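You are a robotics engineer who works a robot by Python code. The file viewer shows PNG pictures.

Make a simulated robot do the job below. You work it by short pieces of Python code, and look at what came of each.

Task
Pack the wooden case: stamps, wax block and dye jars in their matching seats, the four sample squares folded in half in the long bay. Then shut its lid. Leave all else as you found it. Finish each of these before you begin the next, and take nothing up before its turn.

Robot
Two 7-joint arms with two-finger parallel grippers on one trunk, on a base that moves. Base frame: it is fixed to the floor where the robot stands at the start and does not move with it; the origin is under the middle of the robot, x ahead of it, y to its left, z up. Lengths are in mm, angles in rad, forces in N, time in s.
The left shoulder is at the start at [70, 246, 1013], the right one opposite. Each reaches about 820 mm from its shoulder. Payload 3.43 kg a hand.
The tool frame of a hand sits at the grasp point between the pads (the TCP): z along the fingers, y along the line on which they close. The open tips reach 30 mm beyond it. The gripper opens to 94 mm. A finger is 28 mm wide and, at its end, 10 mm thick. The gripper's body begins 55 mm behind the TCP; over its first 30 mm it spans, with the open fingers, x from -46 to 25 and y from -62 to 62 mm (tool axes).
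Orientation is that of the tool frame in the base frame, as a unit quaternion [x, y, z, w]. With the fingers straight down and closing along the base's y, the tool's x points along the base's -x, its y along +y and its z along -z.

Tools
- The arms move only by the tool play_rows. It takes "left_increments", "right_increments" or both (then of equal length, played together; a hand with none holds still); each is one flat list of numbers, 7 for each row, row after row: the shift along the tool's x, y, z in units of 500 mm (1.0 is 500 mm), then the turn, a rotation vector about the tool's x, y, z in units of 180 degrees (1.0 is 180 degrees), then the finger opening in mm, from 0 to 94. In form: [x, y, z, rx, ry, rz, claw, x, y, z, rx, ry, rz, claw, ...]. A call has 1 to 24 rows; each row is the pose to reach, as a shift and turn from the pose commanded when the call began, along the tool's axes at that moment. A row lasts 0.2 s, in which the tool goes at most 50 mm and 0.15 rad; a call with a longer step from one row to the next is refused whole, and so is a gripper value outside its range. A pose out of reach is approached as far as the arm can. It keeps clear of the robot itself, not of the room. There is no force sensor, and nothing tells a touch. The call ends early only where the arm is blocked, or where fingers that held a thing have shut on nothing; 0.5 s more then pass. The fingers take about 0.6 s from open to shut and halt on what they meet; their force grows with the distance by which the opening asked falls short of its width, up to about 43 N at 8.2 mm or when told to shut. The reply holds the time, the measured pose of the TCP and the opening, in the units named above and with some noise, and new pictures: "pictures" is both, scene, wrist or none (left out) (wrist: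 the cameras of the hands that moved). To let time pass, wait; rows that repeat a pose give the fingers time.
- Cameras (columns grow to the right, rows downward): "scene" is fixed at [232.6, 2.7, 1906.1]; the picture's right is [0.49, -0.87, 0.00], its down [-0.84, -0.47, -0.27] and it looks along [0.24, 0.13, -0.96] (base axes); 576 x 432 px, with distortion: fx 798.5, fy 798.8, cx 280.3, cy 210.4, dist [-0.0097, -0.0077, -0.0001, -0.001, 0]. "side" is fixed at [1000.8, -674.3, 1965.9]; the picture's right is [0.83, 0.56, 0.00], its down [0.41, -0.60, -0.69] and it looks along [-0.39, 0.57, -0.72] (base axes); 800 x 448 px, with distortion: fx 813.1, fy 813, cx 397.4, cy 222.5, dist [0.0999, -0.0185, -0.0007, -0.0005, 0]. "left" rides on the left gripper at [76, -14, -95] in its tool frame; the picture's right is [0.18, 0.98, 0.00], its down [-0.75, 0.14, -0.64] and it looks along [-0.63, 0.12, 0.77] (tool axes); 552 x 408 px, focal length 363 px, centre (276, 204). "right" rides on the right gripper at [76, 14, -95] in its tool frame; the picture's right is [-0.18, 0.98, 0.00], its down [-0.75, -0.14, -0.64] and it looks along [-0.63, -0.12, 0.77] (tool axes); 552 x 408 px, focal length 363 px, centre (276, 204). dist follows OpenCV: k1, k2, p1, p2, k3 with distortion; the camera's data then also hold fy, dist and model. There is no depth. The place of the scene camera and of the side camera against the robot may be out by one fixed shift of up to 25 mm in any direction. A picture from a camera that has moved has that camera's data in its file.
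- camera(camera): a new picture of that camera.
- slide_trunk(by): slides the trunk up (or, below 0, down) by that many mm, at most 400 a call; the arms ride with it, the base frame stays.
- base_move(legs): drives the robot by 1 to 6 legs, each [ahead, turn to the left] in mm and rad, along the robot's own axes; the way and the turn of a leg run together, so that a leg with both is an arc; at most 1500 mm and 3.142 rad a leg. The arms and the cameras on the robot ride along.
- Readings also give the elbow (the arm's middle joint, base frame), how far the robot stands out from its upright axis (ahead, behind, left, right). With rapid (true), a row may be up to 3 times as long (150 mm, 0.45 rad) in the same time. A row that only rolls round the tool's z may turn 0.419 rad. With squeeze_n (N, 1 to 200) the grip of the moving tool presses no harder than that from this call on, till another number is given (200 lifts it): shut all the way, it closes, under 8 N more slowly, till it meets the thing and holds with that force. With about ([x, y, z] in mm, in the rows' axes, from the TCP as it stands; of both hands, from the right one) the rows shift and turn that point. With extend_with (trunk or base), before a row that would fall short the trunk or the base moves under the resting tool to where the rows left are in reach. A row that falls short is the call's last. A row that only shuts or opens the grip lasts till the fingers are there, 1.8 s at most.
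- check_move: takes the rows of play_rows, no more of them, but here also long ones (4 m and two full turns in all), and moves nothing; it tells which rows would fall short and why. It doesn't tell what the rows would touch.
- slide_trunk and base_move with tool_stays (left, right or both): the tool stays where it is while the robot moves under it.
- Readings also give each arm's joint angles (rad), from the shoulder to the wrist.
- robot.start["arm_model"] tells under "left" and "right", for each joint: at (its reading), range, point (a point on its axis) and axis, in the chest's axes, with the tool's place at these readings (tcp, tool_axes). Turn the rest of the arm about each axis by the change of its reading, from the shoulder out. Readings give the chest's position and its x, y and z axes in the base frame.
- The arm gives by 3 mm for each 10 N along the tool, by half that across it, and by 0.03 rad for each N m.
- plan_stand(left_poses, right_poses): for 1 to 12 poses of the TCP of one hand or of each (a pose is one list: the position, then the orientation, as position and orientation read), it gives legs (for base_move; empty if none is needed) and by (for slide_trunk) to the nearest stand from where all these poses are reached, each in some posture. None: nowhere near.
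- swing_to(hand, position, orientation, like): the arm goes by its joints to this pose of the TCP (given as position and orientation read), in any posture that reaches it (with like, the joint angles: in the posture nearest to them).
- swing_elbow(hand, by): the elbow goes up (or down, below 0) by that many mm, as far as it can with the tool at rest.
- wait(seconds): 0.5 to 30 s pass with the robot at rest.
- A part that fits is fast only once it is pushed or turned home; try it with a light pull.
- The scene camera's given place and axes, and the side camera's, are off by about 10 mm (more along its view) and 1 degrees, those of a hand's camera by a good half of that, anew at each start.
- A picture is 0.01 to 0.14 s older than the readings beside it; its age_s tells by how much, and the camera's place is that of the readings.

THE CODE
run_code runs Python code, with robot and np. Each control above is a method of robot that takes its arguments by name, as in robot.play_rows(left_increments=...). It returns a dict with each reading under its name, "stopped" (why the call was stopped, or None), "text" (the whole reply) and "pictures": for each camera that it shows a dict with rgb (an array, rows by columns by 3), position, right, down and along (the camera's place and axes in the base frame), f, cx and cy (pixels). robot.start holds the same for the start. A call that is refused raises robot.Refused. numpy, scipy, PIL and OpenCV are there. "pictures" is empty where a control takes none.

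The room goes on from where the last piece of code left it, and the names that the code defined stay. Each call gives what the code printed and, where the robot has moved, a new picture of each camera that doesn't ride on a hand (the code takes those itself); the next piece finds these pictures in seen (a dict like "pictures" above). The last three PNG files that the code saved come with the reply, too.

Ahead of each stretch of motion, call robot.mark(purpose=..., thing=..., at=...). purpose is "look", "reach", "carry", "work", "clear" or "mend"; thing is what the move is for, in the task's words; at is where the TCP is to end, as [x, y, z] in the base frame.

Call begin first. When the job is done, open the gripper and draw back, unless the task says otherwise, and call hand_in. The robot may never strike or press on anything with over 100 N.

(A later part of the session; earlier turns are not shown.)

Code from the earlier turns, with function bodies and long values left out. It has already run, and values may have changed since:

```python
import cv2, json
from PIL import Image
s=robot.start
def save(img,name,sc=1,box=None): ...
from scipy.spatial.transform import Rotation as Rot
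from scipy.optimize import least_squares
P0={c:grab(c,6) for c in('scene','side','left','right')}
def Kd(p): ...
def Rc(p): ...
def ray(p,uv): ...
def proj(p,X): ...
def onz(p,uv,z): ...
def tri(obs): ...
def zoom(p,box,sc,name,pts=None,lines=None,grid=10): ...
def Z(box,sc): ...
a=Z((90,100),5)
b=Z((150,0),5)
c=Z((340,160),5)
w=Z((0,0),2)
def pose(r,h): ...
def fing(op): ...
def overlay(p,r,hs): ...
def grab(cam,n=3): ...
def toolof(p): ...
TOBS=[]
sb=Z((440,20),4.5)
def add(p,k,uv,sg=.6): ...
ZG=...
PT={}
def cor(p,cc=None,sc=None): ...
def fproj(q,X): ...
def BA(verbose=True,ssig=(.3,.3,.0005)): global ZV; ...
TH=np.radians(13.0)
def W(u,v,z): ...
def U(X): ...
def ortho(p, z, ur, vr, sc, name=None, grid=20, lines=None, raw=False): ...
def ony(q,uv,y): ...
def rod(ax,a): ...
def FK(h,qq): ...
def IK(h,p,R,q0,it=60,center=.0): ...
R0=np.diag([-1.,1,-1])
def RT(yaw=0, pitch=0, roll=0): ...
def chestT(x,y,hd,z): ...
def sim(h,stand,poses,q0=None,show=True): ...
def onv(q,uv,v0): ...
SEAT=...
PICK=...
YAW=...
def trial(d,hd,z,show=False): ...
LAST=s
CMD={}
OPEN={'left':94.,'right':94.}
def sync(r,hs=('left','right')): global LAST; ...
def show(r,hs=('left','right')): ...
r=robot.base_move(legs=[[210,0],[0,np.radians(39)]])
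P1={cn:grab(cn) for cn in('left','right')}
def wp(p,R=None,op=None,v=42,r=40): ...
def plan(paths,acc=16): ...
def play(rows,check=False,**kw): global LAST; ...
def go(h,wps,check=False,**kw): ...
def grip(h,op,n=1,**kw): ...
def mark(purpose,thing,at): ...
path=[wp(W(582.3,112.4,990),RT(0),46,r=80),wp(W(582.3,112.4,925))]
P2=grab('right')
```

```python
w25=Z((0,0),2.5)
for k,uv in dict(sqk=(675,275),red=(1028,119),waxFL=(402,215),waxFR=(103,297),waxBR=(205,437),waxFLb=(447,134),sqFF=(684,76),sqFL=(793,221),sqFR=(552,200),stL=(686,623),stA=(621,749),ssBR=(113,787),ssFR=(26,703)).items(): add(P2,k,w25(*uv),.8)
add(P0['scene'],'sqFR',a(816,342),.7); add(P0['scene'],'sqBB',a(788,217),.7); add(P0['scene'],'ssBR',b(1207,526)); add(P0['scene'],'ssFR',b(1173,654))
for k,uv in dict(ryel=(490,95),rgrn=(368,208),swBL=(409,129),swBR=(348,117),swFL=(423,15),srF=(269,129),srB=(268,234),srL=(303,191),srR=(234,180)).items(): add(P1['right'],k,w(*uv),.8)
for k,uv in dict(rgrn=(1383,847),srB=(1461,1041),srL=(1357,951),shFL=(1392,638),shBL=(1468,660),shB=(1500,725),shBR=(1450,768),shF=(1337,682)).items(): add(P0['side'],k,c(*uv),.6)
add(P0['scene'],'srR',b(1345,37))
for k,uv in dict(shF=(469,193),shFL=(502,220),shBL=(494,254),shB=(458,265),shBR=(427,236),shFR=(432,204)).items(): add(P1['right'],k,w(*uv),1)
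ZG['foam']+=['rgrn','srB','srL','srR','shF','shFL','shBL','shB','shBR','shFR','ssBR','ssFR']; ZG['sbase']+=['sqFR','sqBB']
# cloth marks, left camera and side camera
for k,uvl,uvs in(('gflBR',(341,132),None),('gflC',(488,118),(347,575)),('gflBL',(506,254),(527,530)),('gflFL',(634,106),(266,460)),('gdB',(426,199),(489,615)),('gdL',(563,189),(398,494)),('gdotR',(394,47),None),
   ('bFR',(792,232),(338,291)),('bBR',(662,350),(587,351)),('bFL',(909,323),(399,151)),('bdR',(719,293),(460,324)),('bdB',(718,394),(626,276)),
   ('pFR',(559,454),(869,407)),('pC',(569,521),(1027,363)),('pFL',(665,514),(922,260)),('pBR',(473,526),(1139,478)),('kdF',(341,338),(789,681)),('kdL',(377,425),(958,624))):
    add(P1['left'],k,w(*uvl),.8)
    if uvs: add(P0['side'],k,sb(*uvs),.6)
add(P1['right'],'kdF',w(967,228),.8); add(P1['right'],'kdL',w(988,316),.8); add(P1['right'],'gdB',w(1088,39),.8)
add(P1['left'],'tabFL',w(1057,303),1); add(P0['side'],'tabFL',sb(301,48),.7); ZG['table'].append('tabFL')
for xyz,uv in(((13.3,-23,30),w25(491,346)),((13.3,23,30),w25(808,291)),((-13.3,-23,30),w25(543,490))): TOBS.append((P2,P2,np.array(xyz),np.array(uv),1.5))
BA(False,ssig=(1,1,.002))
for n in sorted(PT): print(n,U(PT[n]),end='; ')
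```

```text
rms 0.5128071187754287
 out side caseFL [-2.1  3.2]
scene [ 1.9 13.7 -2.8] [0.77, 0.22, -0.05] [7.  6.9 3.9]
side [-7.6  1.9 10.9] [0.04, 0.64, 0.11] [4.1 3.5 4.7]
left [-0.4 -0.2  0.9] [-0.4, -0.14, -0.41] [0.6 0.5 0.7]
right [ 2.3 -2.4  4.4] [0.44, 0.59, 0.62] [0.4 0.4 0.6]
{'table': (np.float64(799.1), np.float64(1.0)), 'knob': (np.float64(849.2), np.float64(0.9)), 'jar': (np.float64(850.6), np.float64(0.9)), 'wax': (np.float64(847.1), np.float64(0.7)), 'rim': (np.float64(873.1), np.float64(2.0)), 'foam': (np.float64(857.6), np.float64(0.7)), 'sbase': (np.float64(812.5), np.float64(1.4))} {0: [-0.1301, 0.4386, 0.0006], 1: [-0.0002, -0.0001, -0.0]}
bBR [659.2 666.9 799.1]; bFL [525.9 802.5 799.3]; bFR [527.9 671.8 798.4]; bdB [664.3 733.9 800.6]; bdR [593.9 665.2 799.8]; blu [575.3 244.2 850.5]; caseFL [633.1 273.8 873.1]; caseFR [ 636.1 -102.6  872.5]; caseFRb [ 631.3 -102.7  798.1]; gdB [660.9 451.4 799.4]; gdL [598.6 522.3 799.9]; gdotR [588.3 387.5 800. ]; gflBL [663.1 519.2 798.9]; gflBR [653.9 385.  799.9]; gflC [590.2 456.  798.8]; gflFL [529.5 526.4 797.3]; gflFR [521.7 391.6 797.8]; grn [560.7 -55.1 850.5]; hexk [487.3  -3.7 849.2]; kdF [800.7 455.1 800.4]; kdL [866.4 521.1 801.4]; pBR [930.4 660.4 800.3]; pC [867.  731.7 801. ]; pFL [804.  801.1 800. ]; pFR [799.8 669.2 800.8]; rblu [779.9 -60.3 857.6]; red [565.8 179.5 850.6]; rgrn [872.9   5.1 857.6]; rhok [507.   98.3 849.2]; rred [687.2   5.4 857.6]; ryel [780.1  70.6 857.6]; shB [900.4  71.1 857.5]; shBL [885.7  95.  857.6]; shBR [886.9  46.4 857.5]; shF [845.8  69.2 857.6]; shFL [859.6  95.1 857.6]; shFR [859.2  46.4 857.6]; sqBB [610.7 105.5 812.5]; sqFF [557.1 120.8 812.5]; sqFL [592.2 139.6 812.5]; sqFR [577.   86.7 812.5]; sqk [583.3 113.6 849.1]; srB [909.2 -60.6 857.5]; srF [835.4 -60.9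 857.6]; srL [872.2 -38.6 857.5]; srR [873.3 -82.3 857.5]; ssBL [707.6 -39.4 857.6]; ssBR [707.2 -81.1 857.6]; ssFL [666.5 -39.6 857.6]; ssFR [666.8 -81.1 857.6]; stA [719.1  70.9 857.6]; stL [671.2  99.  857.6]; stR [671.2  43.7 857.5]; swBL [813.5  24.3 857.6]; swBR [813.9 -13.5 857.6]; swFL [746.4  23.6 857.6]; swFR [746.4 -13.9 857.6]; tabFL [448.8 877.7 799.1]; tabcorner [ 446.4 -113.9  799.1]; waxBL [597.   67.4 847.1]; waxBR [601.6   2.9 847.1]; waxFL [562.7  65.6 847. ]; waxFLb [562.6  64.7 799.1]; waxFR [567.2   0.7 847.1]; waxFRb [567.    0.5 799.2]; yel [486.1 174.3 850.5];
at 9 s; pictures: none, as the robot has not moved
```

```python
from scipy.ndimage import map_coordinates, gaussian_filter
def ngon(n,R,a0=0): t=np.radians(a0)+np.arange(n)*2*np.pi/n; return np.c_[np.cos(t),np.sin(t)]*R
def rect(a_,b_): return np.array([[a_,b_],[-a_,b_],[-a_,-b_],[a_,-b_]])/2
SHP=dict(sq=rect(38.5,38.5),tri=ngon(3,30),hex=ngon(6,26.3),rho=np.array([[34.5,0],[0,20.5],[-34.5,0],[0,-20.5]]),wax=rect(64.5,34.5),jar=ngon(48,18),knob=ngon(32,10),
 ssq=rect(41.3,41.3),stri=ngon(3,32),shex=ngon(6,27.7),srho=np.array([[37,0],[0,22],[-37,0],[0,-22]]),swax=rect(67.3,37.7),ring=ngon(48,28.3),hole=ngon(48,20.3),label=ngon(48,13))
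def samples(poly,step=1.5):
    P=[];N=[]
    for A,B in zip(poly,np.roll(poly,-1,0)):
        L=np.linalg.norm(B-A); d=(B-A)/L; ts=np.arange(2.5,L-2.5,step) if L>8 else [L/2]
        for t in ts: P.append(A+d*t);N.append([d[1],-d[0]])
    return np.array(P),np.array(N)
def r2(a): a=np.radians(a); return np.array([[np.cos(a),-np.sin(a)],[np.sin(a),np.cos(a)]])
def vproj(q,X):
    x=(X-q['position'])@Rc(q); xn=x[...,:2]/x[...,2:]
    if 'dist' in q:
        k1,k2,p1,p2,_=q['dist']; rr=(xn**2).sum(-1); g=1+k1*rr+k2*rr*rr
        xn=np.stack([xn[...,0]*g+2*p1*xn[...,0]*xn[...,1]+p2*(rr+2*xn[...,0]**2),xn[...,1]*g+p1*(rr+2*xn[...,1]**2)+2*p2*xn[...,0]*xn[...,1]],-1)
    return np.stack([q['f']*xn[...,0]+q['cx'],q.get('fy',q['f'])*xn[...,1]+q['cy']],-1)
def Wn(uv,z): return np.stack([uv[...,0]*np.cos(TH)-uv[...,1]*np.sin(TH),uv[...,0]*np.sin(TH)+uv[...,1]*np.cos(TH),np.full(uv.shape[:-1],z)],-1)
def gmask(p,op,extra=None):
    m=np.zeros(p['rgb'].shape[:2],np.uint8)
    if p['name'] in('left','right') and op is not None:
        t,R=toolof(p); q=cor(p,sc={})
        for sg in(1,-1):
            for(xw,y1,z0,z1) in((14.5,11,0,31),(17.5,16,-55,7)):
                B=np.array([[x,sg*(op/2+y),z] for x in(-xw,xw) for y in(-1,y1) for z in(z0,z1)])
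                cv2.fillConvexPoly(m,cv2.convexHull(vproj(q,t+B@R.T).round().astype(np.int32)),1)
        cv2.fillPoly(m,[np.array([[0,338],[552,268],[552,408],[0,408]] if p['name']=='right' else [[0,246],[552,314],[552,408],[0,408]])],1)
    for X in extra or []: cv2.fillConvexPoly(m,cv2.convexHull(vproj(cor(p),X).round().astype(np.int32)),1)
    return m
def prism(k,u,v,yaw,z0,z1,g=1):
    poly=SHP[k]*(1+g/np.linalg.norm(SHP[k],axis=1).min())@r2(yaw).T+[u,v]; return np.r_[Wn(poly,z0),Wn(poly,z1)]
def fit(p,k,u,v,yaw,z,op=None,extra=None,free=True,rng=(3,1.8,1.2),pr=True,sel=None):
    q=cor(p); P,N=samples(SHP[k]); x=np.array([u,v,yaw,0.]); m=gmask(p,op,extra); img=p['rgb'].astype(float); rnd=len(SHP[k])>12; H,Wd=m.shape
    if sel is not None: kk=sel(P@r2(yaw).T,N@r2(yaw).T); P,N=P[kk],N[kk]
    for rg in rng:
        Rz=r2(x[2]); Pw=(P+N*x[3])@Rz.T+x[:2]; Nw=N@Rz.T; ts=np.arange(-rg-1,rg+1.01,.1)
        uv=vproj(q,Wn(Pw[:,None]+Nw[:,None]*ts[None,:,None],z))
        ok=(uv[...,0].min(1)>1)&(uv[...,0].max(1)<Wd-2)&(uv[...,1].min(1)>1)&(uv[...,1].max(1)<H-2)
        ok&=map_coordinates(m,[uv[...,1],uv[...,0]],order=0).max(1)==0
        pr_=np.stack([map_coordinates(img[...,c_],[uv[...,1],uv[...,0]],order=3,mode='nearest') for c_ in range(3)],-1)
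        g=np.linalg.norm(gaussian_filter(pr_,(0.8,2.5,0),order=(0,1,0)),axis=-1)[:,10:-10]*10; tt=ts[10:-10]
        j=g.argmax(1); gm=g.max(1); ok&=(j>0)&(j<len(tt)-1)&(gm>4); E=(Pw+Nw*tt[j][:,None])[ok]
        if ok.sum()<6: print(k,'no edges'); return x
        def res(y):
            Rz=r2(y[2]); return np.r_[((E-(P[ok]@Rz.T+y[:2]))*(N[ok]@Rz.T)).sum(1)-y[3],(y[2]-yaw)*(10 if rnd else .003),y[3]*(.05 if free else 100),(y[:2]-[u,v])*.02]
        so=least_squares(res,x,loss='cauchy',f_scale=.25); x=so.x; rr=res(x)[:-4]
    if pr: print(f'{p["name"]:5s} {k:6s} u {x[0]:.2f} v {x[1]:.2f} yaw {x[2]:.1f} grow {x[3]:.2f} n {ok.sum()}/{len(ok)} inl {(np.abs(rr)<.4).sum()} med {np.median(np.abs(rr)):.2f}')
    OUT.append((p,z,k,x,E)); return x
OUT=[]
def sheet(name='a.png',R=48,sc=5,cols=3):
    ims=[]
    for p,z,k,x,E in OUT:
        u0,v0=round(x[0]),round(x[1]); im=ortho(p,z,(u0-R,u0+R),(v0-R,v0+R),sc,raw=True)
        f=lambda l:np.c_[(v0+R-l[:,1])*sc*16,(u0+R-l[:,0])*sc*16].round().astype(np.int32)
        cv2.polylines(im,[f(SHP[k]@r2(x[2]).T+x[:2])],True,(255,0,255),1,cv2.LINE_AA,4)
        for e in f(E): cv2.circle(im,tuple(int(t) for t in e),16,(0,255,255),-1,cv2.LINE_AA,4)
        cv2.putText(im,p['name']+' '+k,(5,15),0,.5,(255,255,255),1); ims.append(im)
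    while len(ims)%cols and len(ims)>cols: ims.append(ims[0]*0)
    Image.fromarray(np.vstack([np.hstack(ims[i:i+cols]) for i in range(0,len(ims),cols)])).save(name); OUT.clear()
ZT,ZF,ZB=799.1,857.6,812.0
fit(P2,'sq',584,113.3,29,ZB,46,[prism('knob',584,113.3,0,ZB,849.2)]); fit(P2,'knob',584,113.3,0,849.2,46)
fit(P2,'wax',582,34.2,94,847.1,46); fit(P2,'jar',565.8,179.5,0,850.6,46);fit(P2,'ssq',687,-60.4,0,ZF,46,rng=(1.5,1.2));fit(P2,'stri',687,71,0,ZF,46,rng=(1.5,1.2))
sheet('a.png')
for k,sk in(('yel','ring'),('grn','ring'),('grn','hole'),('wax','swax'),('hex','shex'),('rho','srho')): fit(P1['right'],sk,SEAT[k][0],SEAT[k][1]+1.2,0,ZF,94)
sheet('b.png')
for k,sk in(('yel','ring'),('red','ring'),('blu','ring'),('wax','swax'),('tri','stri'),('sq','ssq')): fit(P0['scene'],sk,SEAT[k][0],SEAT[k][1]+1.2,0,ZF)
for k,sk in(('yel','ring'),('red','ring'),('grn','ring'),('wax','swax'),('tri','stri'),('hex','shex'),('rho','srho')): fit(P0['side'],sk,SEAT[k][0],SEAT[k][1]+1.2,0,ZF)
OUT.clear()
for k,y in(('sq',29),('tri',12),('hex',22),('rho',82)): fit(P0['scene'],k,PICK[k][0]+1,PICK[k][1]+1,y,ZB,None,[prism('knob',PICK[k][0]+1,PICK[k][1]+1,0,ZB,849.2)])
sheet('c.png',cols=2)
```

```text
right sq     u 584.46 v 113.23 yaw 29.1 grow 0.82 n 68/92 inl 68 med 0.02
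right knob   u 583.58 v 113.56 yaw -0.0 grow 0.85 n 29/32 inl 25 med 0.14
right wax    u 582.15 v 33.95 yaw 93.8 grow 0.62 n 106/120 inl 106 med 0.00
right jar    u 566.01 v 179.15 yaw 0.0 grow 0.69 n 40/48 inl 39 med 0.08
right ssq    u 686.85 v -60.30 yaw 0.1 grow 0.06 n 63/100 inl 62 med 0.10
right stri   u 687.24 v 70.70 yaw -0.4 grow 0.27 n 77/102 inl 75 med 0.02
right ring   u 780.73 v 70.38 yaw -0.0 grow 0.14 n 48/48 inl 48 med 0.07
right ring   u 873.70 v 4.08 yaw 0.0 grow -0.00 n 48/48 inl 48 med 0.09
right hole   u 873.24 v 4.24 yaw 0.0 grow -0.36 n 48/48 inl 48 med 0.09
right swax   u 779.93 v 4.51 yaw -0.3 grow 0.20 n 111/128 inl 90 med 0.16
right shex   u 873.29 v 70.30 yaw 0.3 grow -0.13 n 84/96 inl 63 med 0.16
right srho   u 872.02 v -62.09 yaw -0.6 grow -0.06 n 92/104 inl 79 med 0.09
scene ring   u 780.54 v 71.21 yaw 0.0 grow -0.22 n 48/48 inl 47 med 0.10
scene ring   u 687.50 v 5.54 yaw -0.0 grow -0.05 n 48/48 inl 48 med 0.09
scene ring   u 780.50 v -60.21 yaw -0.0 grow -0.32 n 46/48 inl 46 med 0.09
scene swax   u 780.27 v 5.90 yaw 0.1 grow -0.10 n 124/128 inl 110 med 0.20
scene stri   u 687.47 v 71.03 yaw 0.1 grow 0.27 n 100/102 inl 91 med 0.10
scene ssq    u 687.26 v -59.61 yaw -0.1 grow 0.05 n 100/100 inl 78 med 0.17
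side  ring   u 779.84 v 71.50 yaw -0.0 grow -0.25 n 48/48 inl 46 med 0.10
side  ring   u 686.85 v 6.02 yaw -0.0 grow -0.16 n 48/48 inl 46 med 0.10
side  ring   u 872.72 v 5.67 yaw -0.0 grow -0.35 n 48/48 inl 47 med 0.09
side  swax   u 779.49 v 5.20 yaw -0.1 grow 0.09 n 127/128 inl 111 med 0.18
side  stri   u 686.84 v 70.93 yaw -0.1 grow 0.47 n 101/102 inl 91 med 0.11
side  shex   u 872.73 v 70.69 yaw 0.6 grow 0.25 n 95/96 inl 75 med 0.19
side  srho   u 872.54 v -60.53 yaw -0.1 grow 0.23 n 103/104 inl 96 med 0.10
scene sq     u 583.80 v 113.65 yaw 29.1 grow 0.59 n 78/92 inl 76 med 0.10
scene tri    u 493.45 v 254.74 yaw 14.2 grow 0.51 n 78/96 inl 74 med 0.10
scene hex    u 487.51 v -3.41 yaw 20.5 grow 0.29 n 89/90 inl 81 med 0.10
scene rho    u 507.03 v 98.66 yaw 82.4 grow 0.47 n 81/96 inl 80 med 0.10
at 9 s; pictures: a.png, b.png, c.png
```

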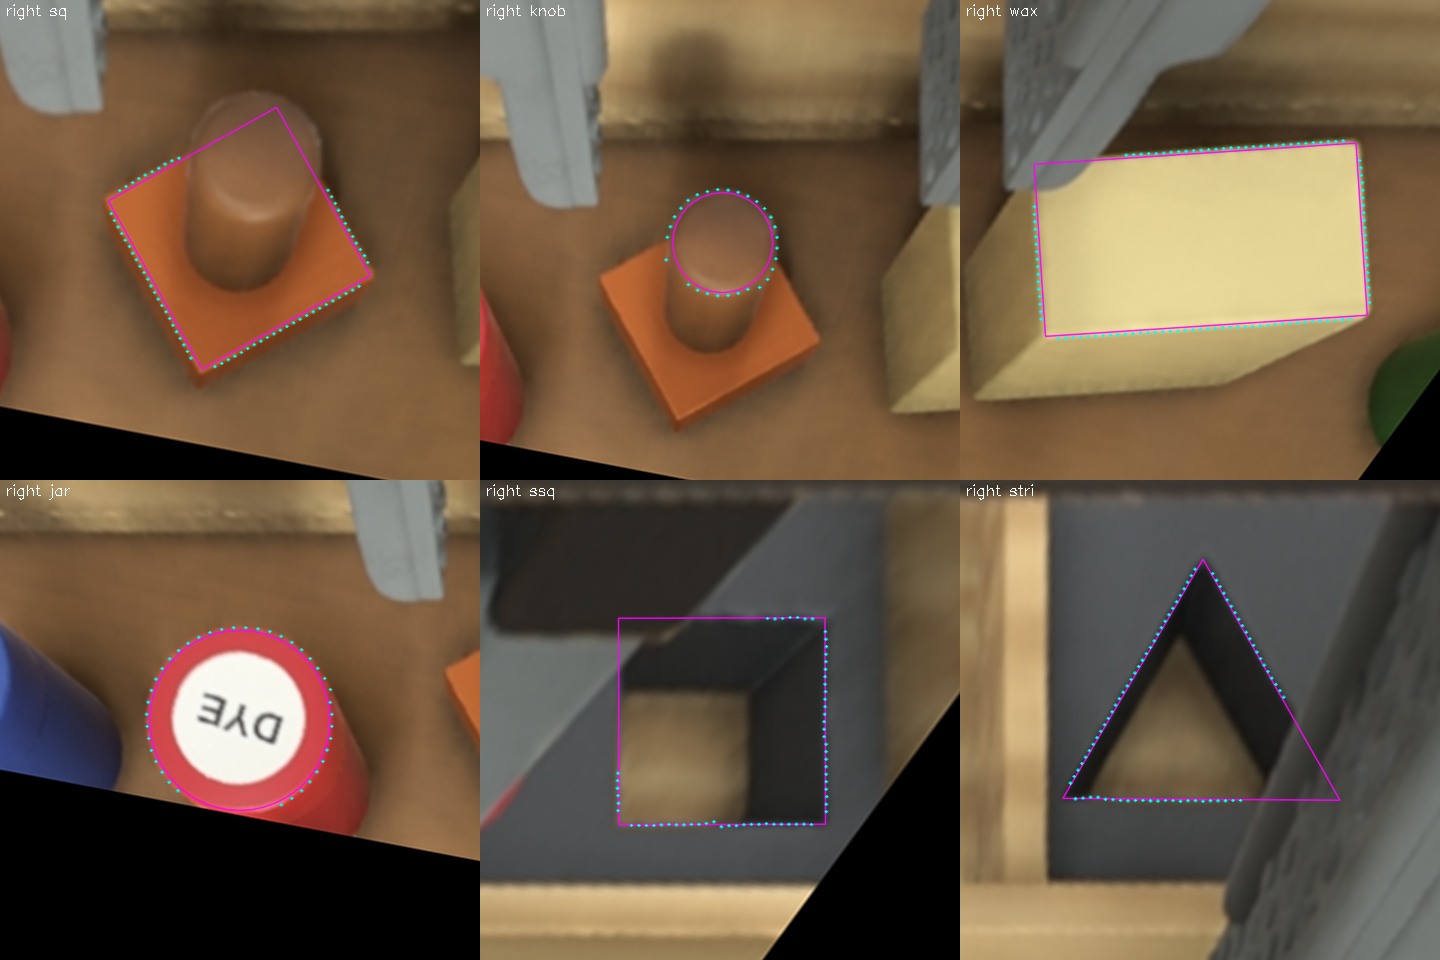

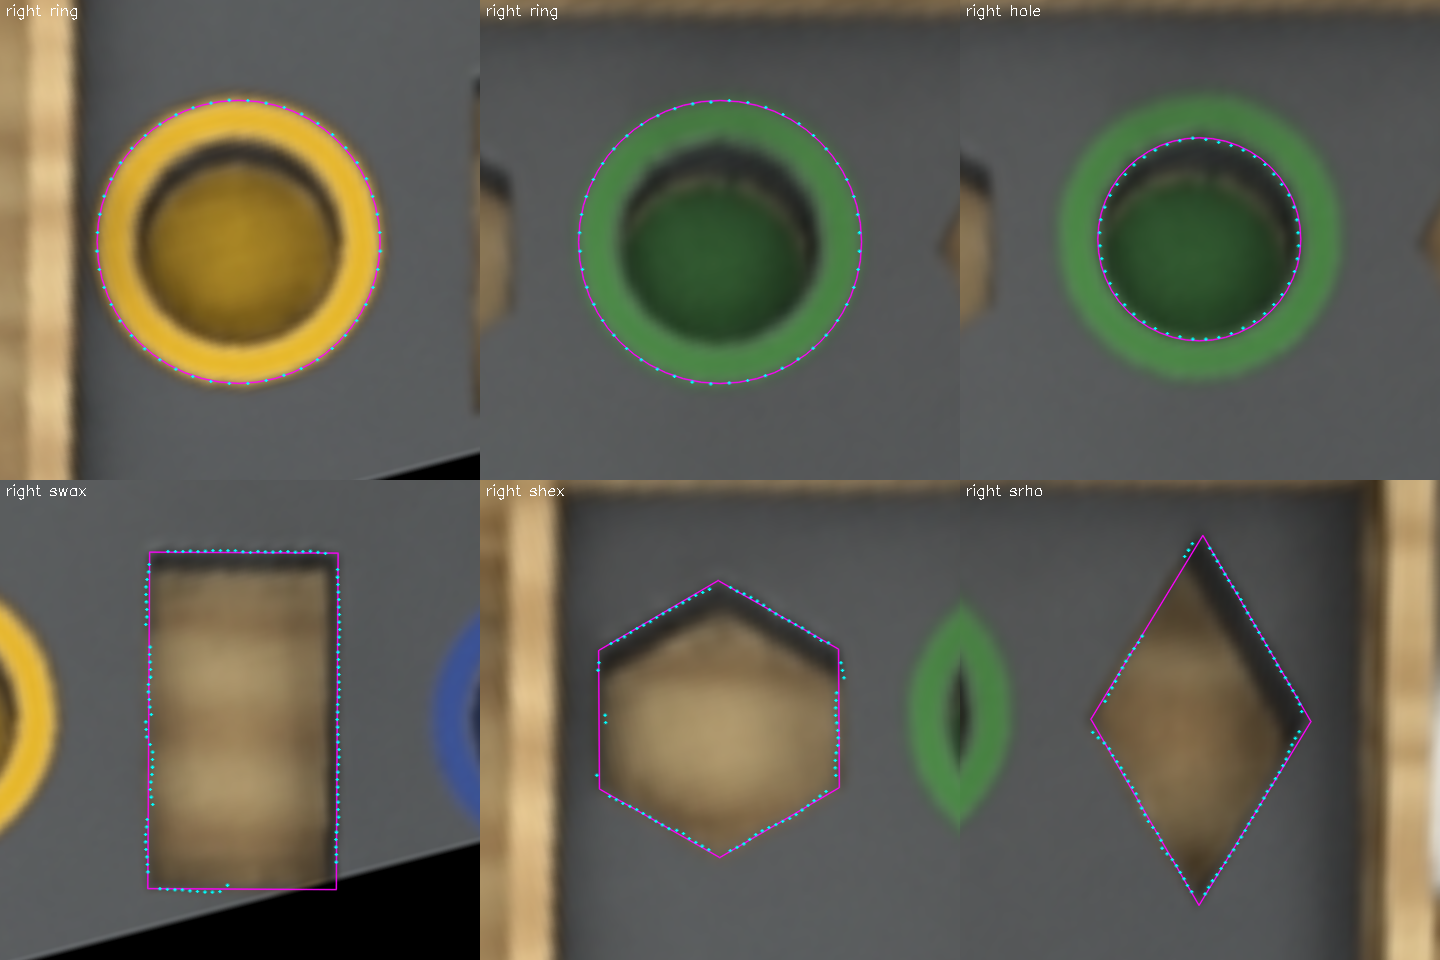

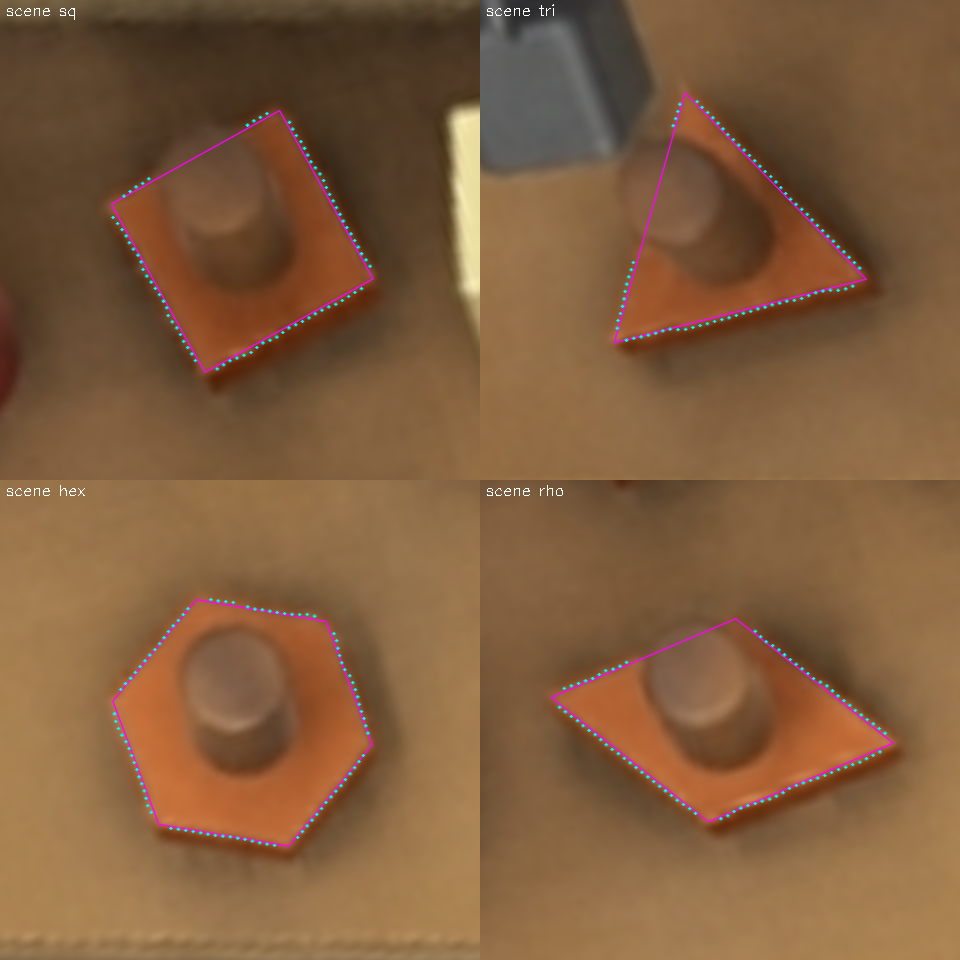

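```python
mark('reach','square stamp',W(584,113.4,855))
go('right',[wp(W(584.5,113.2,890),v=25,r=15),wp(W(584.5,113.2,855),v=18)])
grip('right',0,squeeze_n=20)
G=grab('right'); save(G['rgb'],'a.png',2.5)
x=fit(G,'sq',584,113.3,29,ZB,LAST['right_opening'],[prism('knob',584,113.3,0,ZB,849.2)]); sheet('b.png'); print(U(toolof(G)[0]))
```

```text
5 rows
right uvz [584.3 113.4 854.8] ypr [ 0.1 -0.2 -0.3] open 46.0 | off cmd [-0.2  0.2 -0.2] [-0.2 -0.3  0.1] q [1.81, 0.16, 0.84, 1.77, 1.44, 1.0, -1.5] elbow [ 641.9 -135.9 1260.9]
t 10.8 chest [ 204.   -47.2 1211.9]
1 rows
right uvz [583.9 113.2 855.4] ypr [ 0.1 -0.2 -0.1] open 21.1 | off cmd [-0.6  0.   0.4] [-0.1 -0.2  0.1] q [1.81, 0.16, 0.84, 1.77, 1.44, 1.0, -1.5] elbow [ 641.7 -136.8 1262. ]
t 12.7 chest [ 203.8  -47.1 1211.9]
right sq     u 583.82 v 113.51 yaw 30.9 grow 0.05 n 32/92 inl 28 med 0.11
[584.  113.2 855.2]
at 13 s; pictures: scene, side, a.png, b.png
```

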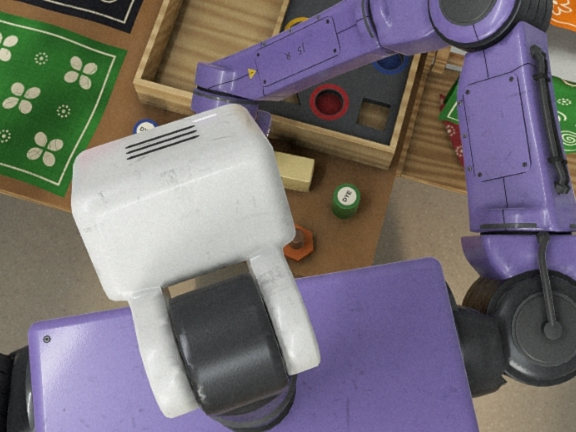

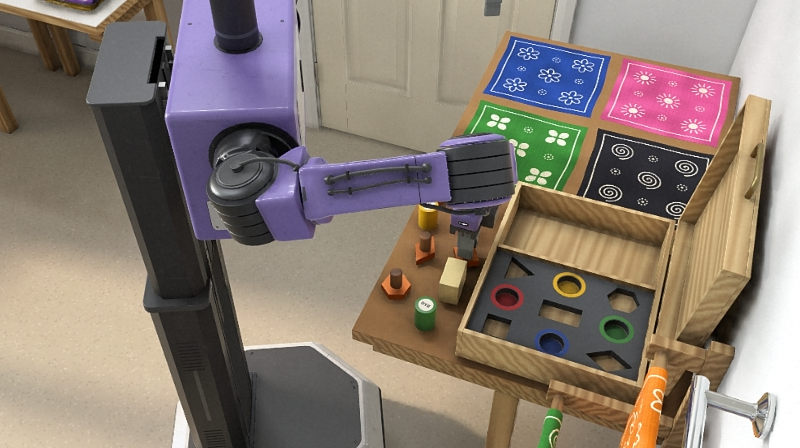

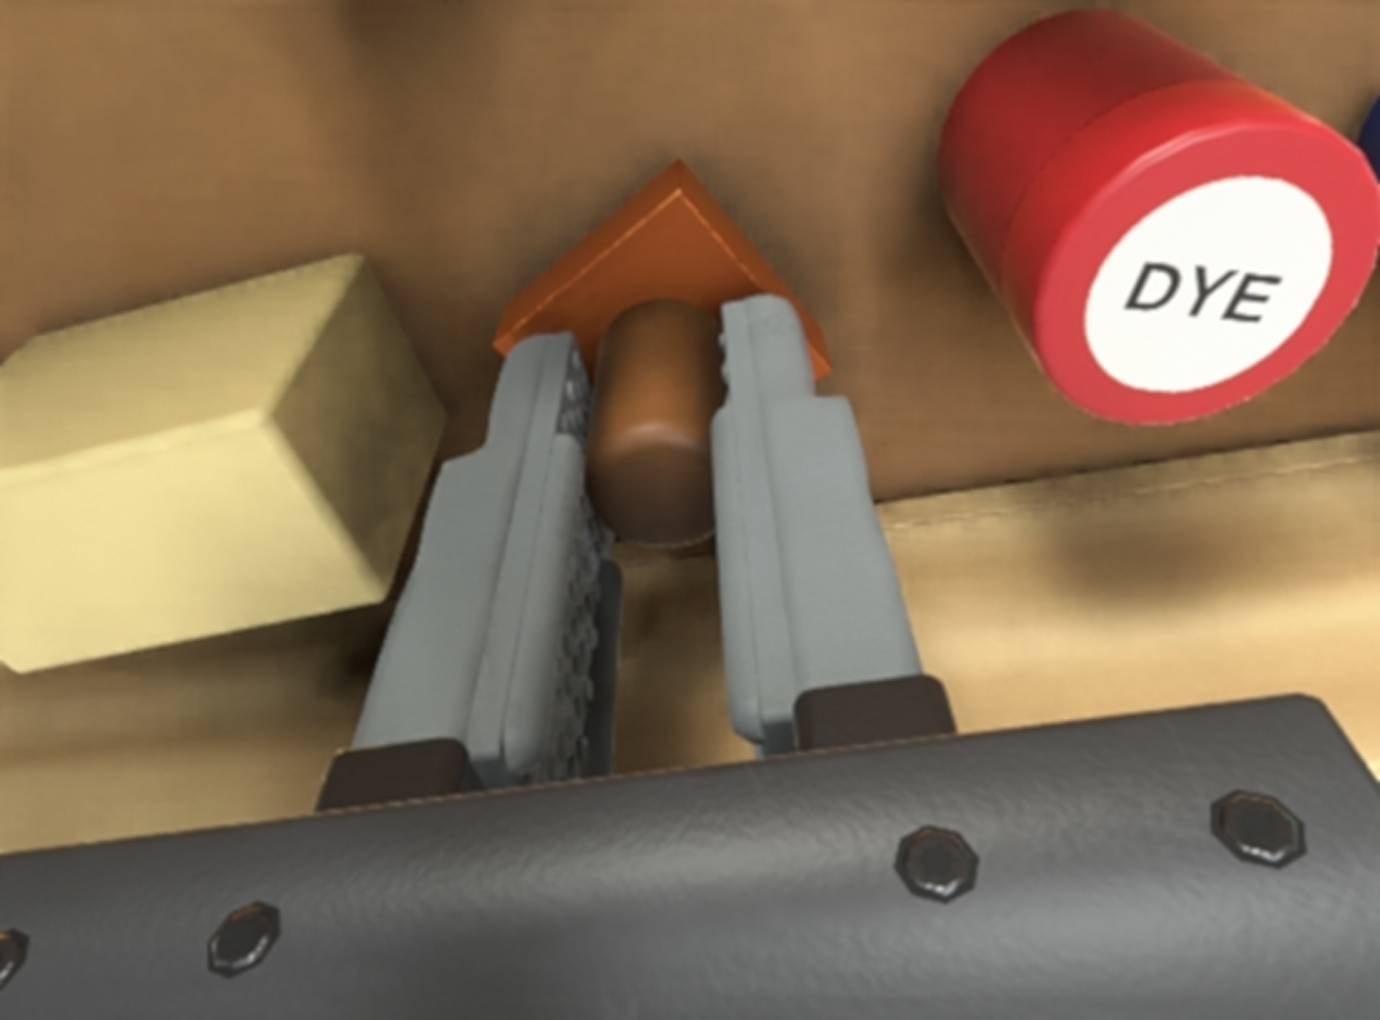

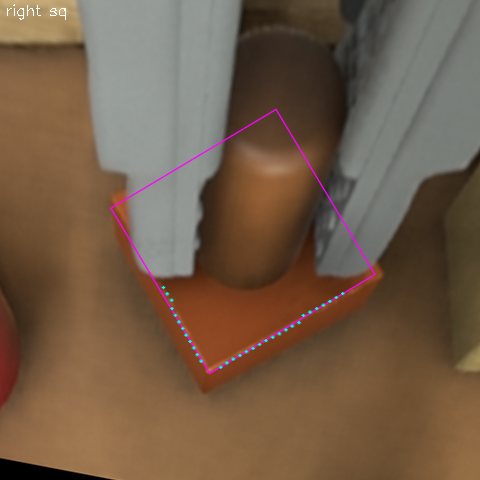

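```python
SHP.update(sq=rect(40,40),tri=ngon(3,31),hex=ngon(6,26.7),rho=np.array([[35.4,0],[0,21],[-35.4,0],[0,-21]]),wax=rect(65.6,35.6),jar=ngon(48,18.7),knob=ngon(32,11))
def near(p,u,v,thr=.25):
    c0=U(cor(p)['position'])[:2]-[u,v]
    return lambda P,N:((c0-P)*N).sum(1)/np.linalg.norm(c0-P,axis=1)>thr
x=fit(G,'sq',584.2,113.3,29,ZT,21,free=False,sel=near(G,584,113),rng=(1.5,1)); OUT.clear()
for k,uv in dict(red=(1209,284),waxFL=(261,409),waxBL=(386,601),waxFLb=(358,254),waxBR=(20,673)).items(): add(G,k,w25(*uv),1)
BA(False,ssig=(1,1,.002))
x=fit(P2,'sq',584,113.3,29,ZB,46,[prism('knob',584,113.3,0,ZB,849.2)]);x=fit(P2,'ssq',687,-60.4,0,ZV['foam'],46,rng=(1.5,1.2))
x=fit(G,'sq',584.2,113.3,29,ZV['table'],21,free=False,sel=near(G,584,113),rng=(1.5,1)); OUT.clear()
SEAT=dict(tri=(687.2,70.8),red=(687.2,5.2),sq=(687.1,-60.3),yel=(780.1,70.8),wax=(780.1,5.1),blu=(780.1,-60.5),hex=(873,70.6),grn=(873,4.9),rho=(872.8,-60.8))
mark('carry','square stamp',W(*SEAT['sq'],902))
go('right',[wp(W(584.5,113.2,962),r=45),wp(W(687.3,-60.3,962),RT(-29.2),r=40),wp(W(687.3,-60.3,918.5),v=22)])
H=grab('right'); save(H['rgb'],'a.png',2.5)
```

```text
right sq     u 584.51 v 112.90 yaw 29.0 grow -0.00 n 41/48 inl 41 med 0.01
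rms 0.5175011933776837
 out side caseFL [-2.1  3.2]
scene [ 2.2 13.5 -2.1] [0.76, 0.2, -0.04] [6.9 6.8 3.7]
side [-7.9  2.5 11.9] [0.06, 0.66, 0.1] [4.1 3.3 4.3]
left [-0.4 -0.2  0.9] [-0.41, -0.12, -0.41] [0.6 0.5 0.7]
right [ 2.2 -2.3  4.4] [0.45, 0.61, 0.64] [0.4 0.4 0.6]
{'table': (np.float64(799.2), np.float64(0.9)), 'knob': (np.float64(849.2), np.float64(0.9)), 'jar': (np.float64(850.6), np.float64(0.8)), 'wax': (np.float64(847.2), np.float64(0.6)), 'rim': (np.float64(873.1), np.float64(2.0)), 'foam': (np.float64(857.6), np.float64(0.7)), 'sbase': (np.float64(812.6), np.float64(1.4))} {0: [-0.1669, 0.4659, 0.0008], 1: [-0.0002, -0.0001, -0.0]}
right sq     u 584.45 v 113.28 yaw 29.1 grow 0.08 n 70/96 inl 70 med 0.00
right ssq    u 686.68 v -60.18 yaw 0.1 grow 0.04 n 63/100 inl 62 med 0.11
right sq     u 584.46 v 112.91 yaw 29.0 grow -0.00 n 41/48 inl 41 med 0.01
11 rows
right uvz [687.1 -59.9 919.1] ypr [-29.2   0.1  -0. ] open 21.1 | off cmd [-0.2  0.4  0.6] [ 0.   0.1 -0. ] q [2.14, 0.76, 0.59, 2.05, 1.44, 1.06, -1.44] elbow [ 634.8 -322.1 1312. ]
t 15.3 chest [ 204.3  -47.3 1213.1]
at 15 s; pictures: scene, side, a.png
```

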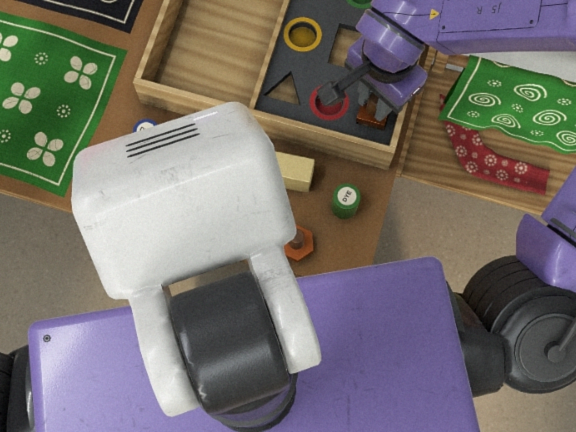

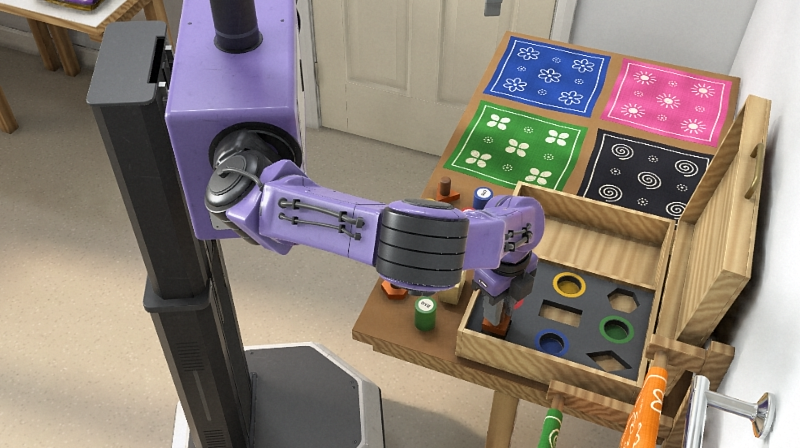

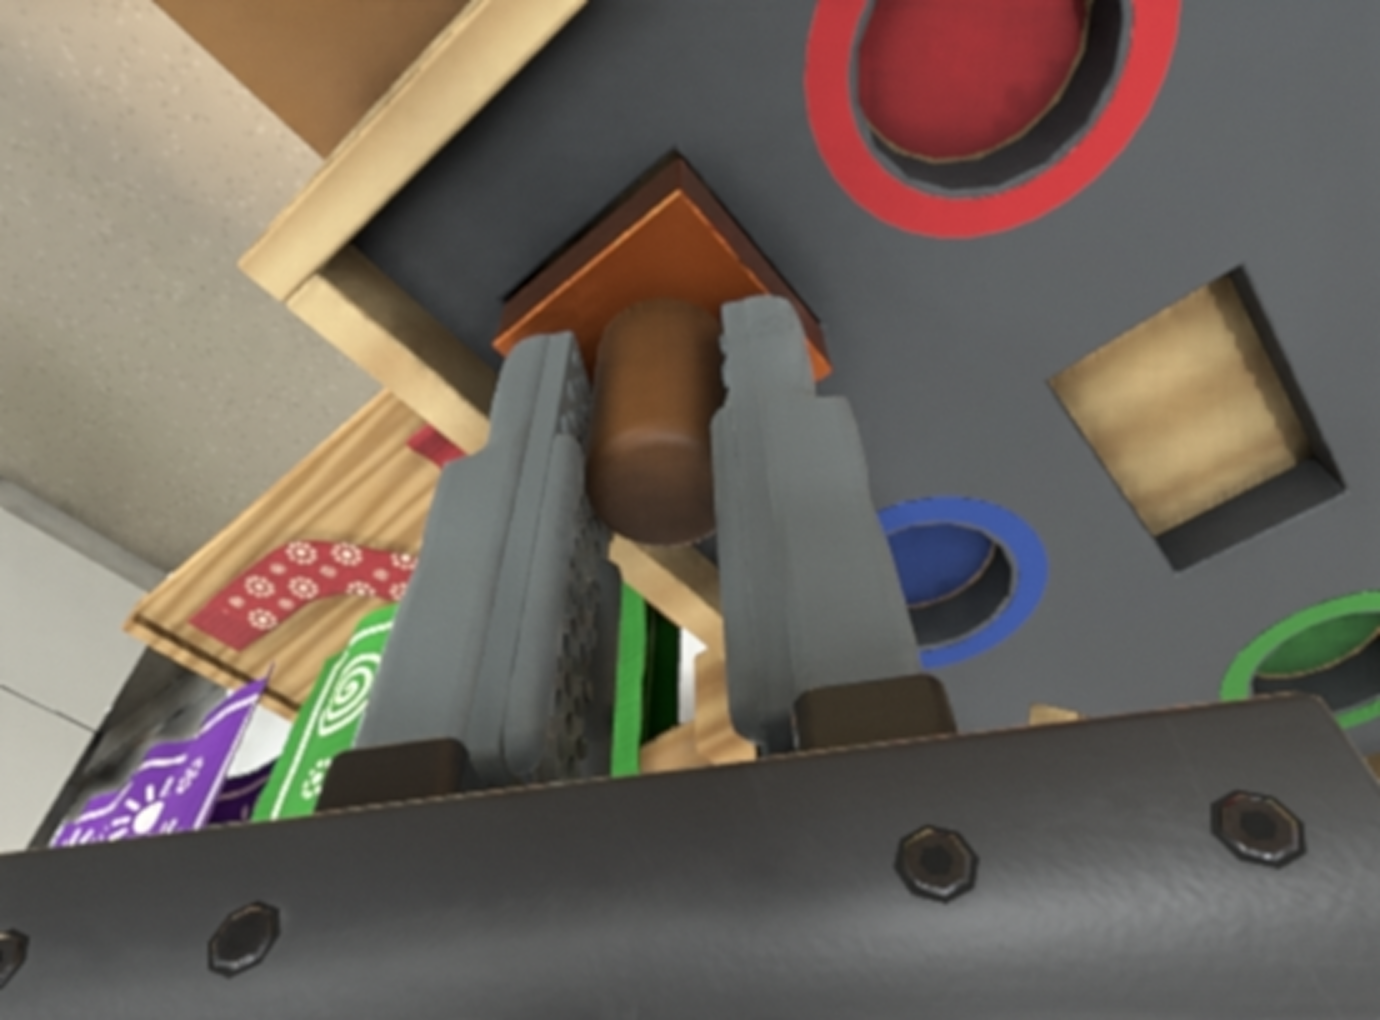

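```python
ZT,ZF=799.2,857.6
SSH=dict(tri='stri',sq='ssq',hex='shex',rho='srho',wax='swax',red='ring',yel='ring',blu='ring',grn='ring')
SHP.update(stri=ngon(3,32.6),ssq=rect(41.5,41.5),swax=rect(67.6,38),ring=ngon(48,28.2))
def inhand(G,x,z):
    t,R=toolof(G); return R.T@(W(x[0],x[1],z)-t), R.T@Rot.from_euler('z',TH+np.radians(x[2])).as_matrix()
def held(H,ih):
    t,R=toolof(H); X=U(t+R@ih[0]); e=Rot.from_matrix(Rot.from_euler('z',-TH).as_matrix()@R@ih[1]).as_euler('ZYX',degrees=True); return X,e
IH=inhand(G,x,ZT); X,e=held(H,IH); print('held',X,e)
ex=[prism('sq',X[0],X[1],e[0],X[2],X[2]+14,.3)]
for k in('red','wax','blu'):
    y=fit(H,SSH[k],*SEAT[k],0,ZF,21,ex); print('   d',np.round(y[:2]-SEAT[k],2).tolist())
y=fit(H,'ssq',*SEAT['sq'],0,ZF,21,None,free=False,sel=near(H,*SEAT['sq']),rng=(.9,.7))
y=fit(H,'sq',X[0],X[1],e[0],X[2]+13.4,21,None,free=False,sel=near(H,*SEAT['sq']),rng=(.9,.7))
sheet('a.png')
def outline(p,items,box,sc,name):
    L=[]
    for k,u,v,yaw,z in items:
        poly=SHP[k]@r2(yaw).T+[u,v]; L.append(vproj(cor(p),Wn(np.r_[poly,poly[:1]],z)))
    zoom(p,box,sc,name,lines=L,grid=0)
outline(H,[('ssq',*SEAT['sq'],0,ZF),('sq',X[0],X[1],e[0],X[2])],(180,40,360,170),8,'b.png')
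```

```text
held [687.4 -59.8 863. ] [-0.3  0.2  0.3]
right ring   u 688.63 v 4.85 yaw 0.0 grow 0.12 n 28/48 inl 28 med 0.00
   d [1.43, -0.35]
right swax   u 781.32 v 4.64 yaw -0.4 grow -0.24 n 128/128 inl 124 med 0.18
   d [1.22, -0.46]
right ring   u 781.65 v -61.63 yaw 0.0 grow -0.06 n 23/48 inl 23 med 0.07
   d [1.55, -1.13]
right ssq    u 687.79 v -60.80 yaw 0.2 grow -0.00 n 46/50 inl 46 med 0.05
right sq     u 687.24 v -59.75 yaw -0.5 grow 0.00 n 34/48 inl 34 med 0.01
at 15 s; pictures: a.png, b.png
```

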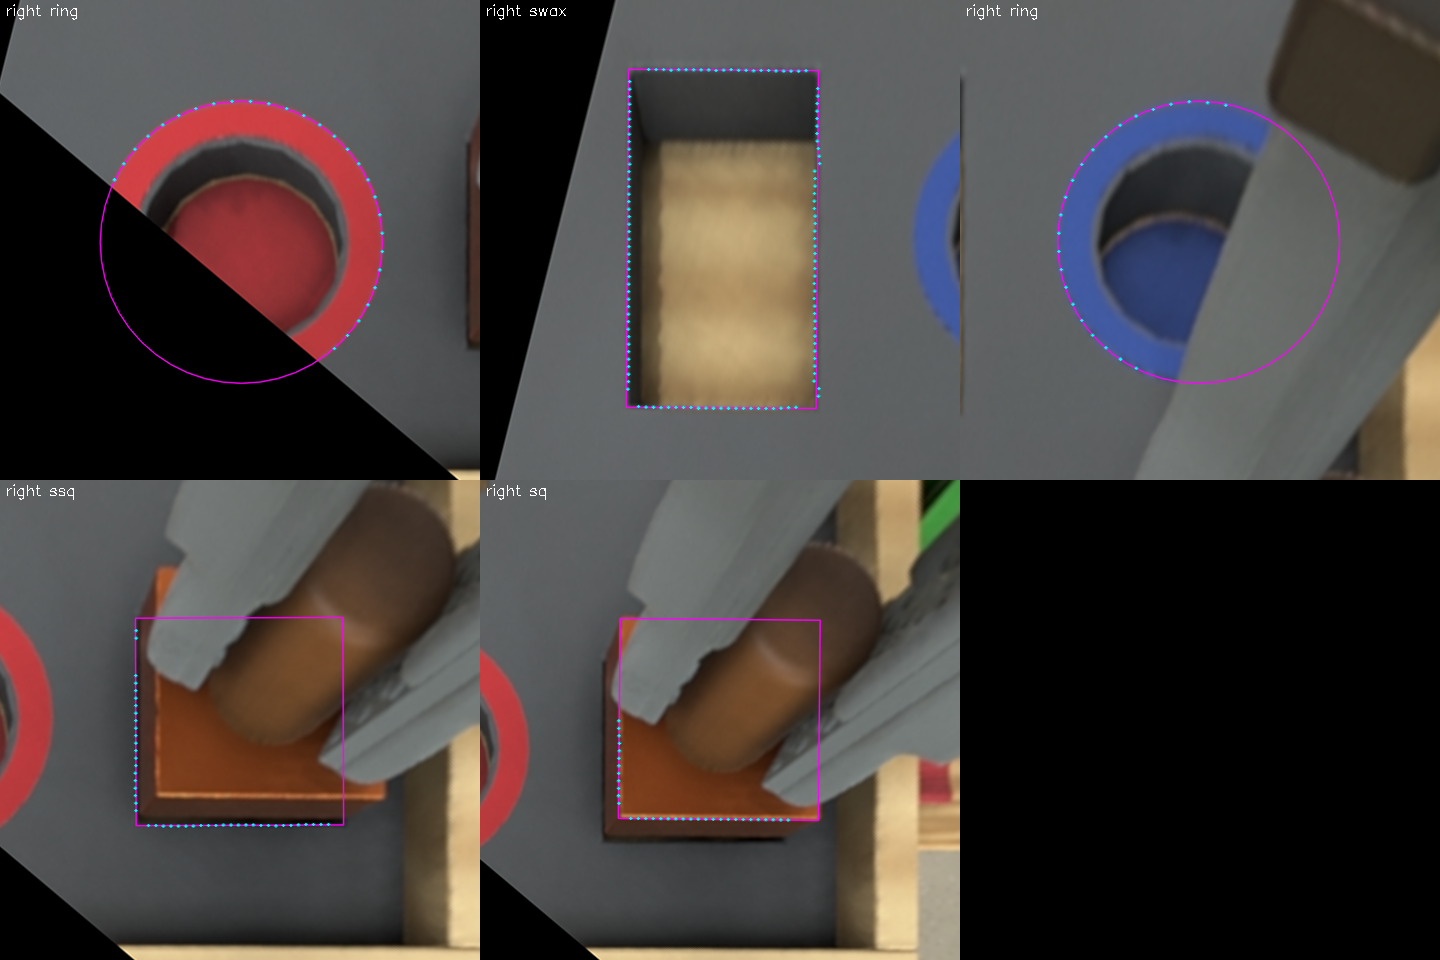

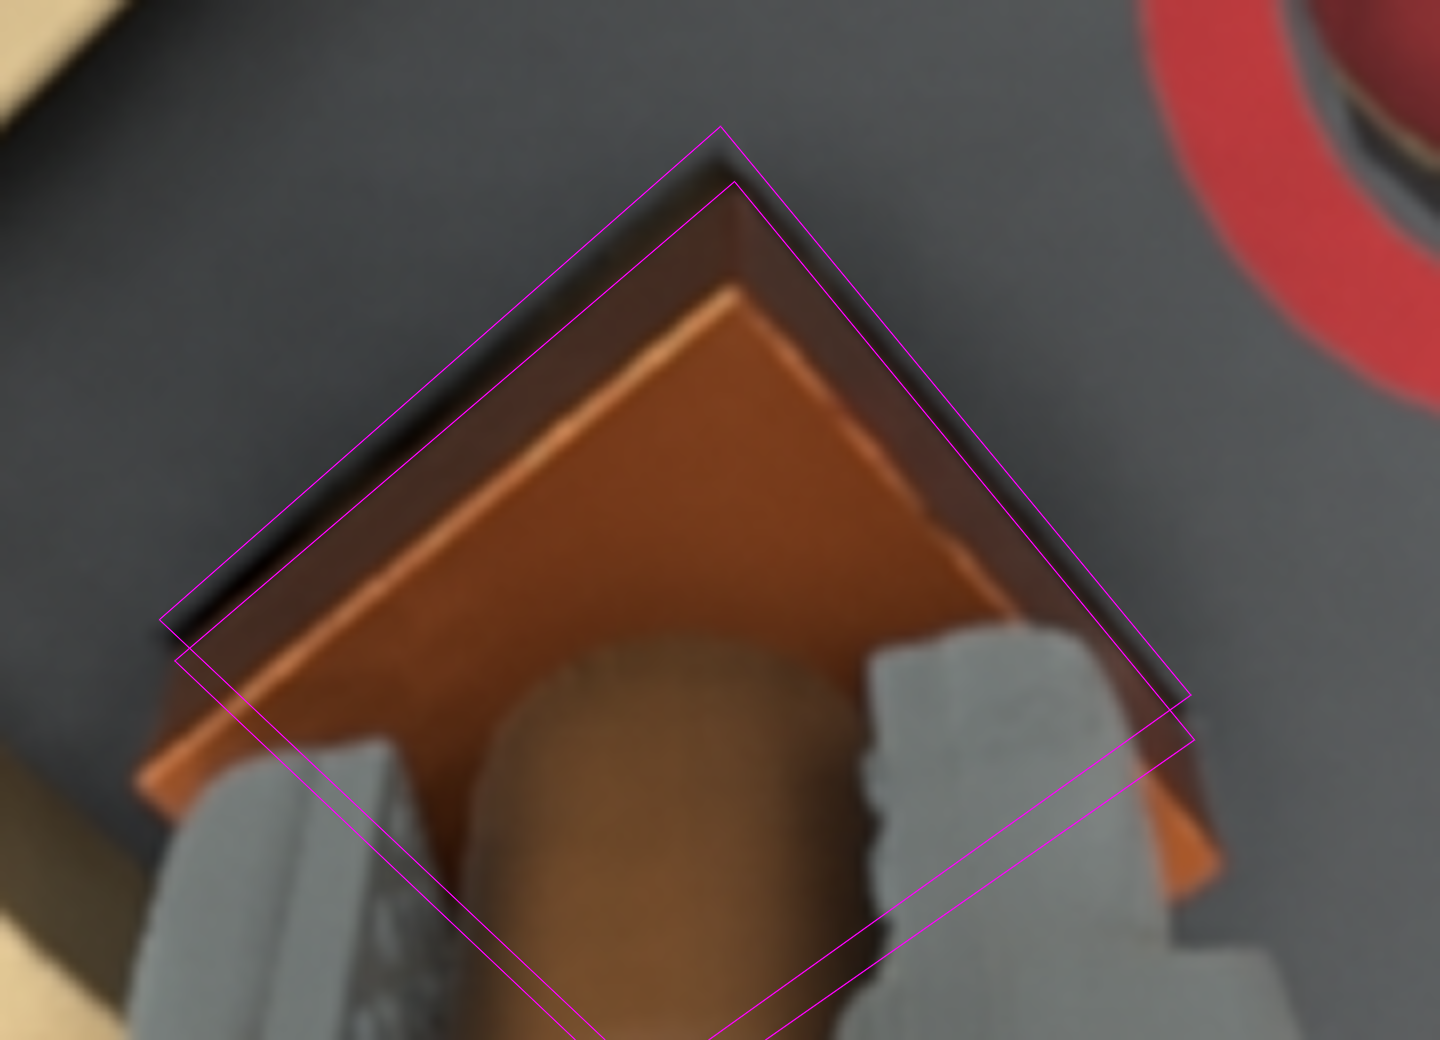

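```python
def cu(h): return U(CMD[h][0])
c0=cu('right'); tgt=c0[:2]+[0.8,-1.1]
go('right',[wp(W(*tgt,c0[2]-2),RT(-28.9),v=5,r=1),wp(W(*tgt,c0[2]-11),v=5)])
H2=grab('right'); X,e=held(H2,IH); print(X,e)
ex=[prism('sq',X[0],X[1],e[0],X[2],X[2]+14,.3)]
for k in('red','wax','blu'):
    y=fit(H2,SSH[k],*SEAT[k],0,ZF,21,ex); print('   d',np.round(y[:2]-SEAT[k],2).tolist())
OUT.clear(); zoom(H2,(150,10,390,190),6,'a.png',grid=0)
```

```text
3 rows
right uvz [688.  -61.6 907.6] ypr [-29.2   0.1  -0. ] open 21.1 | off cmd [-0.1 -0.2  0.1] [ 0.   0.1 -0.3] q [2.12, 0.76, 0.58, 2.04, 1.43, 1.03, -1.42] elbow [ 637.4 -319.6 1307. ]
t 16.3 chest [ 204.2  -47.1 1213.1]
[688.3 -61.8 851.4] [-0.3  0.2  0.3]
right ring   u 688.79 v 4.68 yaw -0.0 grow 0.07 n 28/48 inl 28 med 0.00
   d [1.59, -0.52]
right swax   u 781.36 v 4.42 yaw -0.4 grow -0.22 n 117/128 inl 112 med 0.10
   d [1.26, -0.68]
right ring   u 781.80 v -61.74 yaw -0.0 grow -0.11 n 25/48 inl 25 med 0.01
   d [1.7, -1.24]
at 16 s; pictures: scene, side, a.png
```

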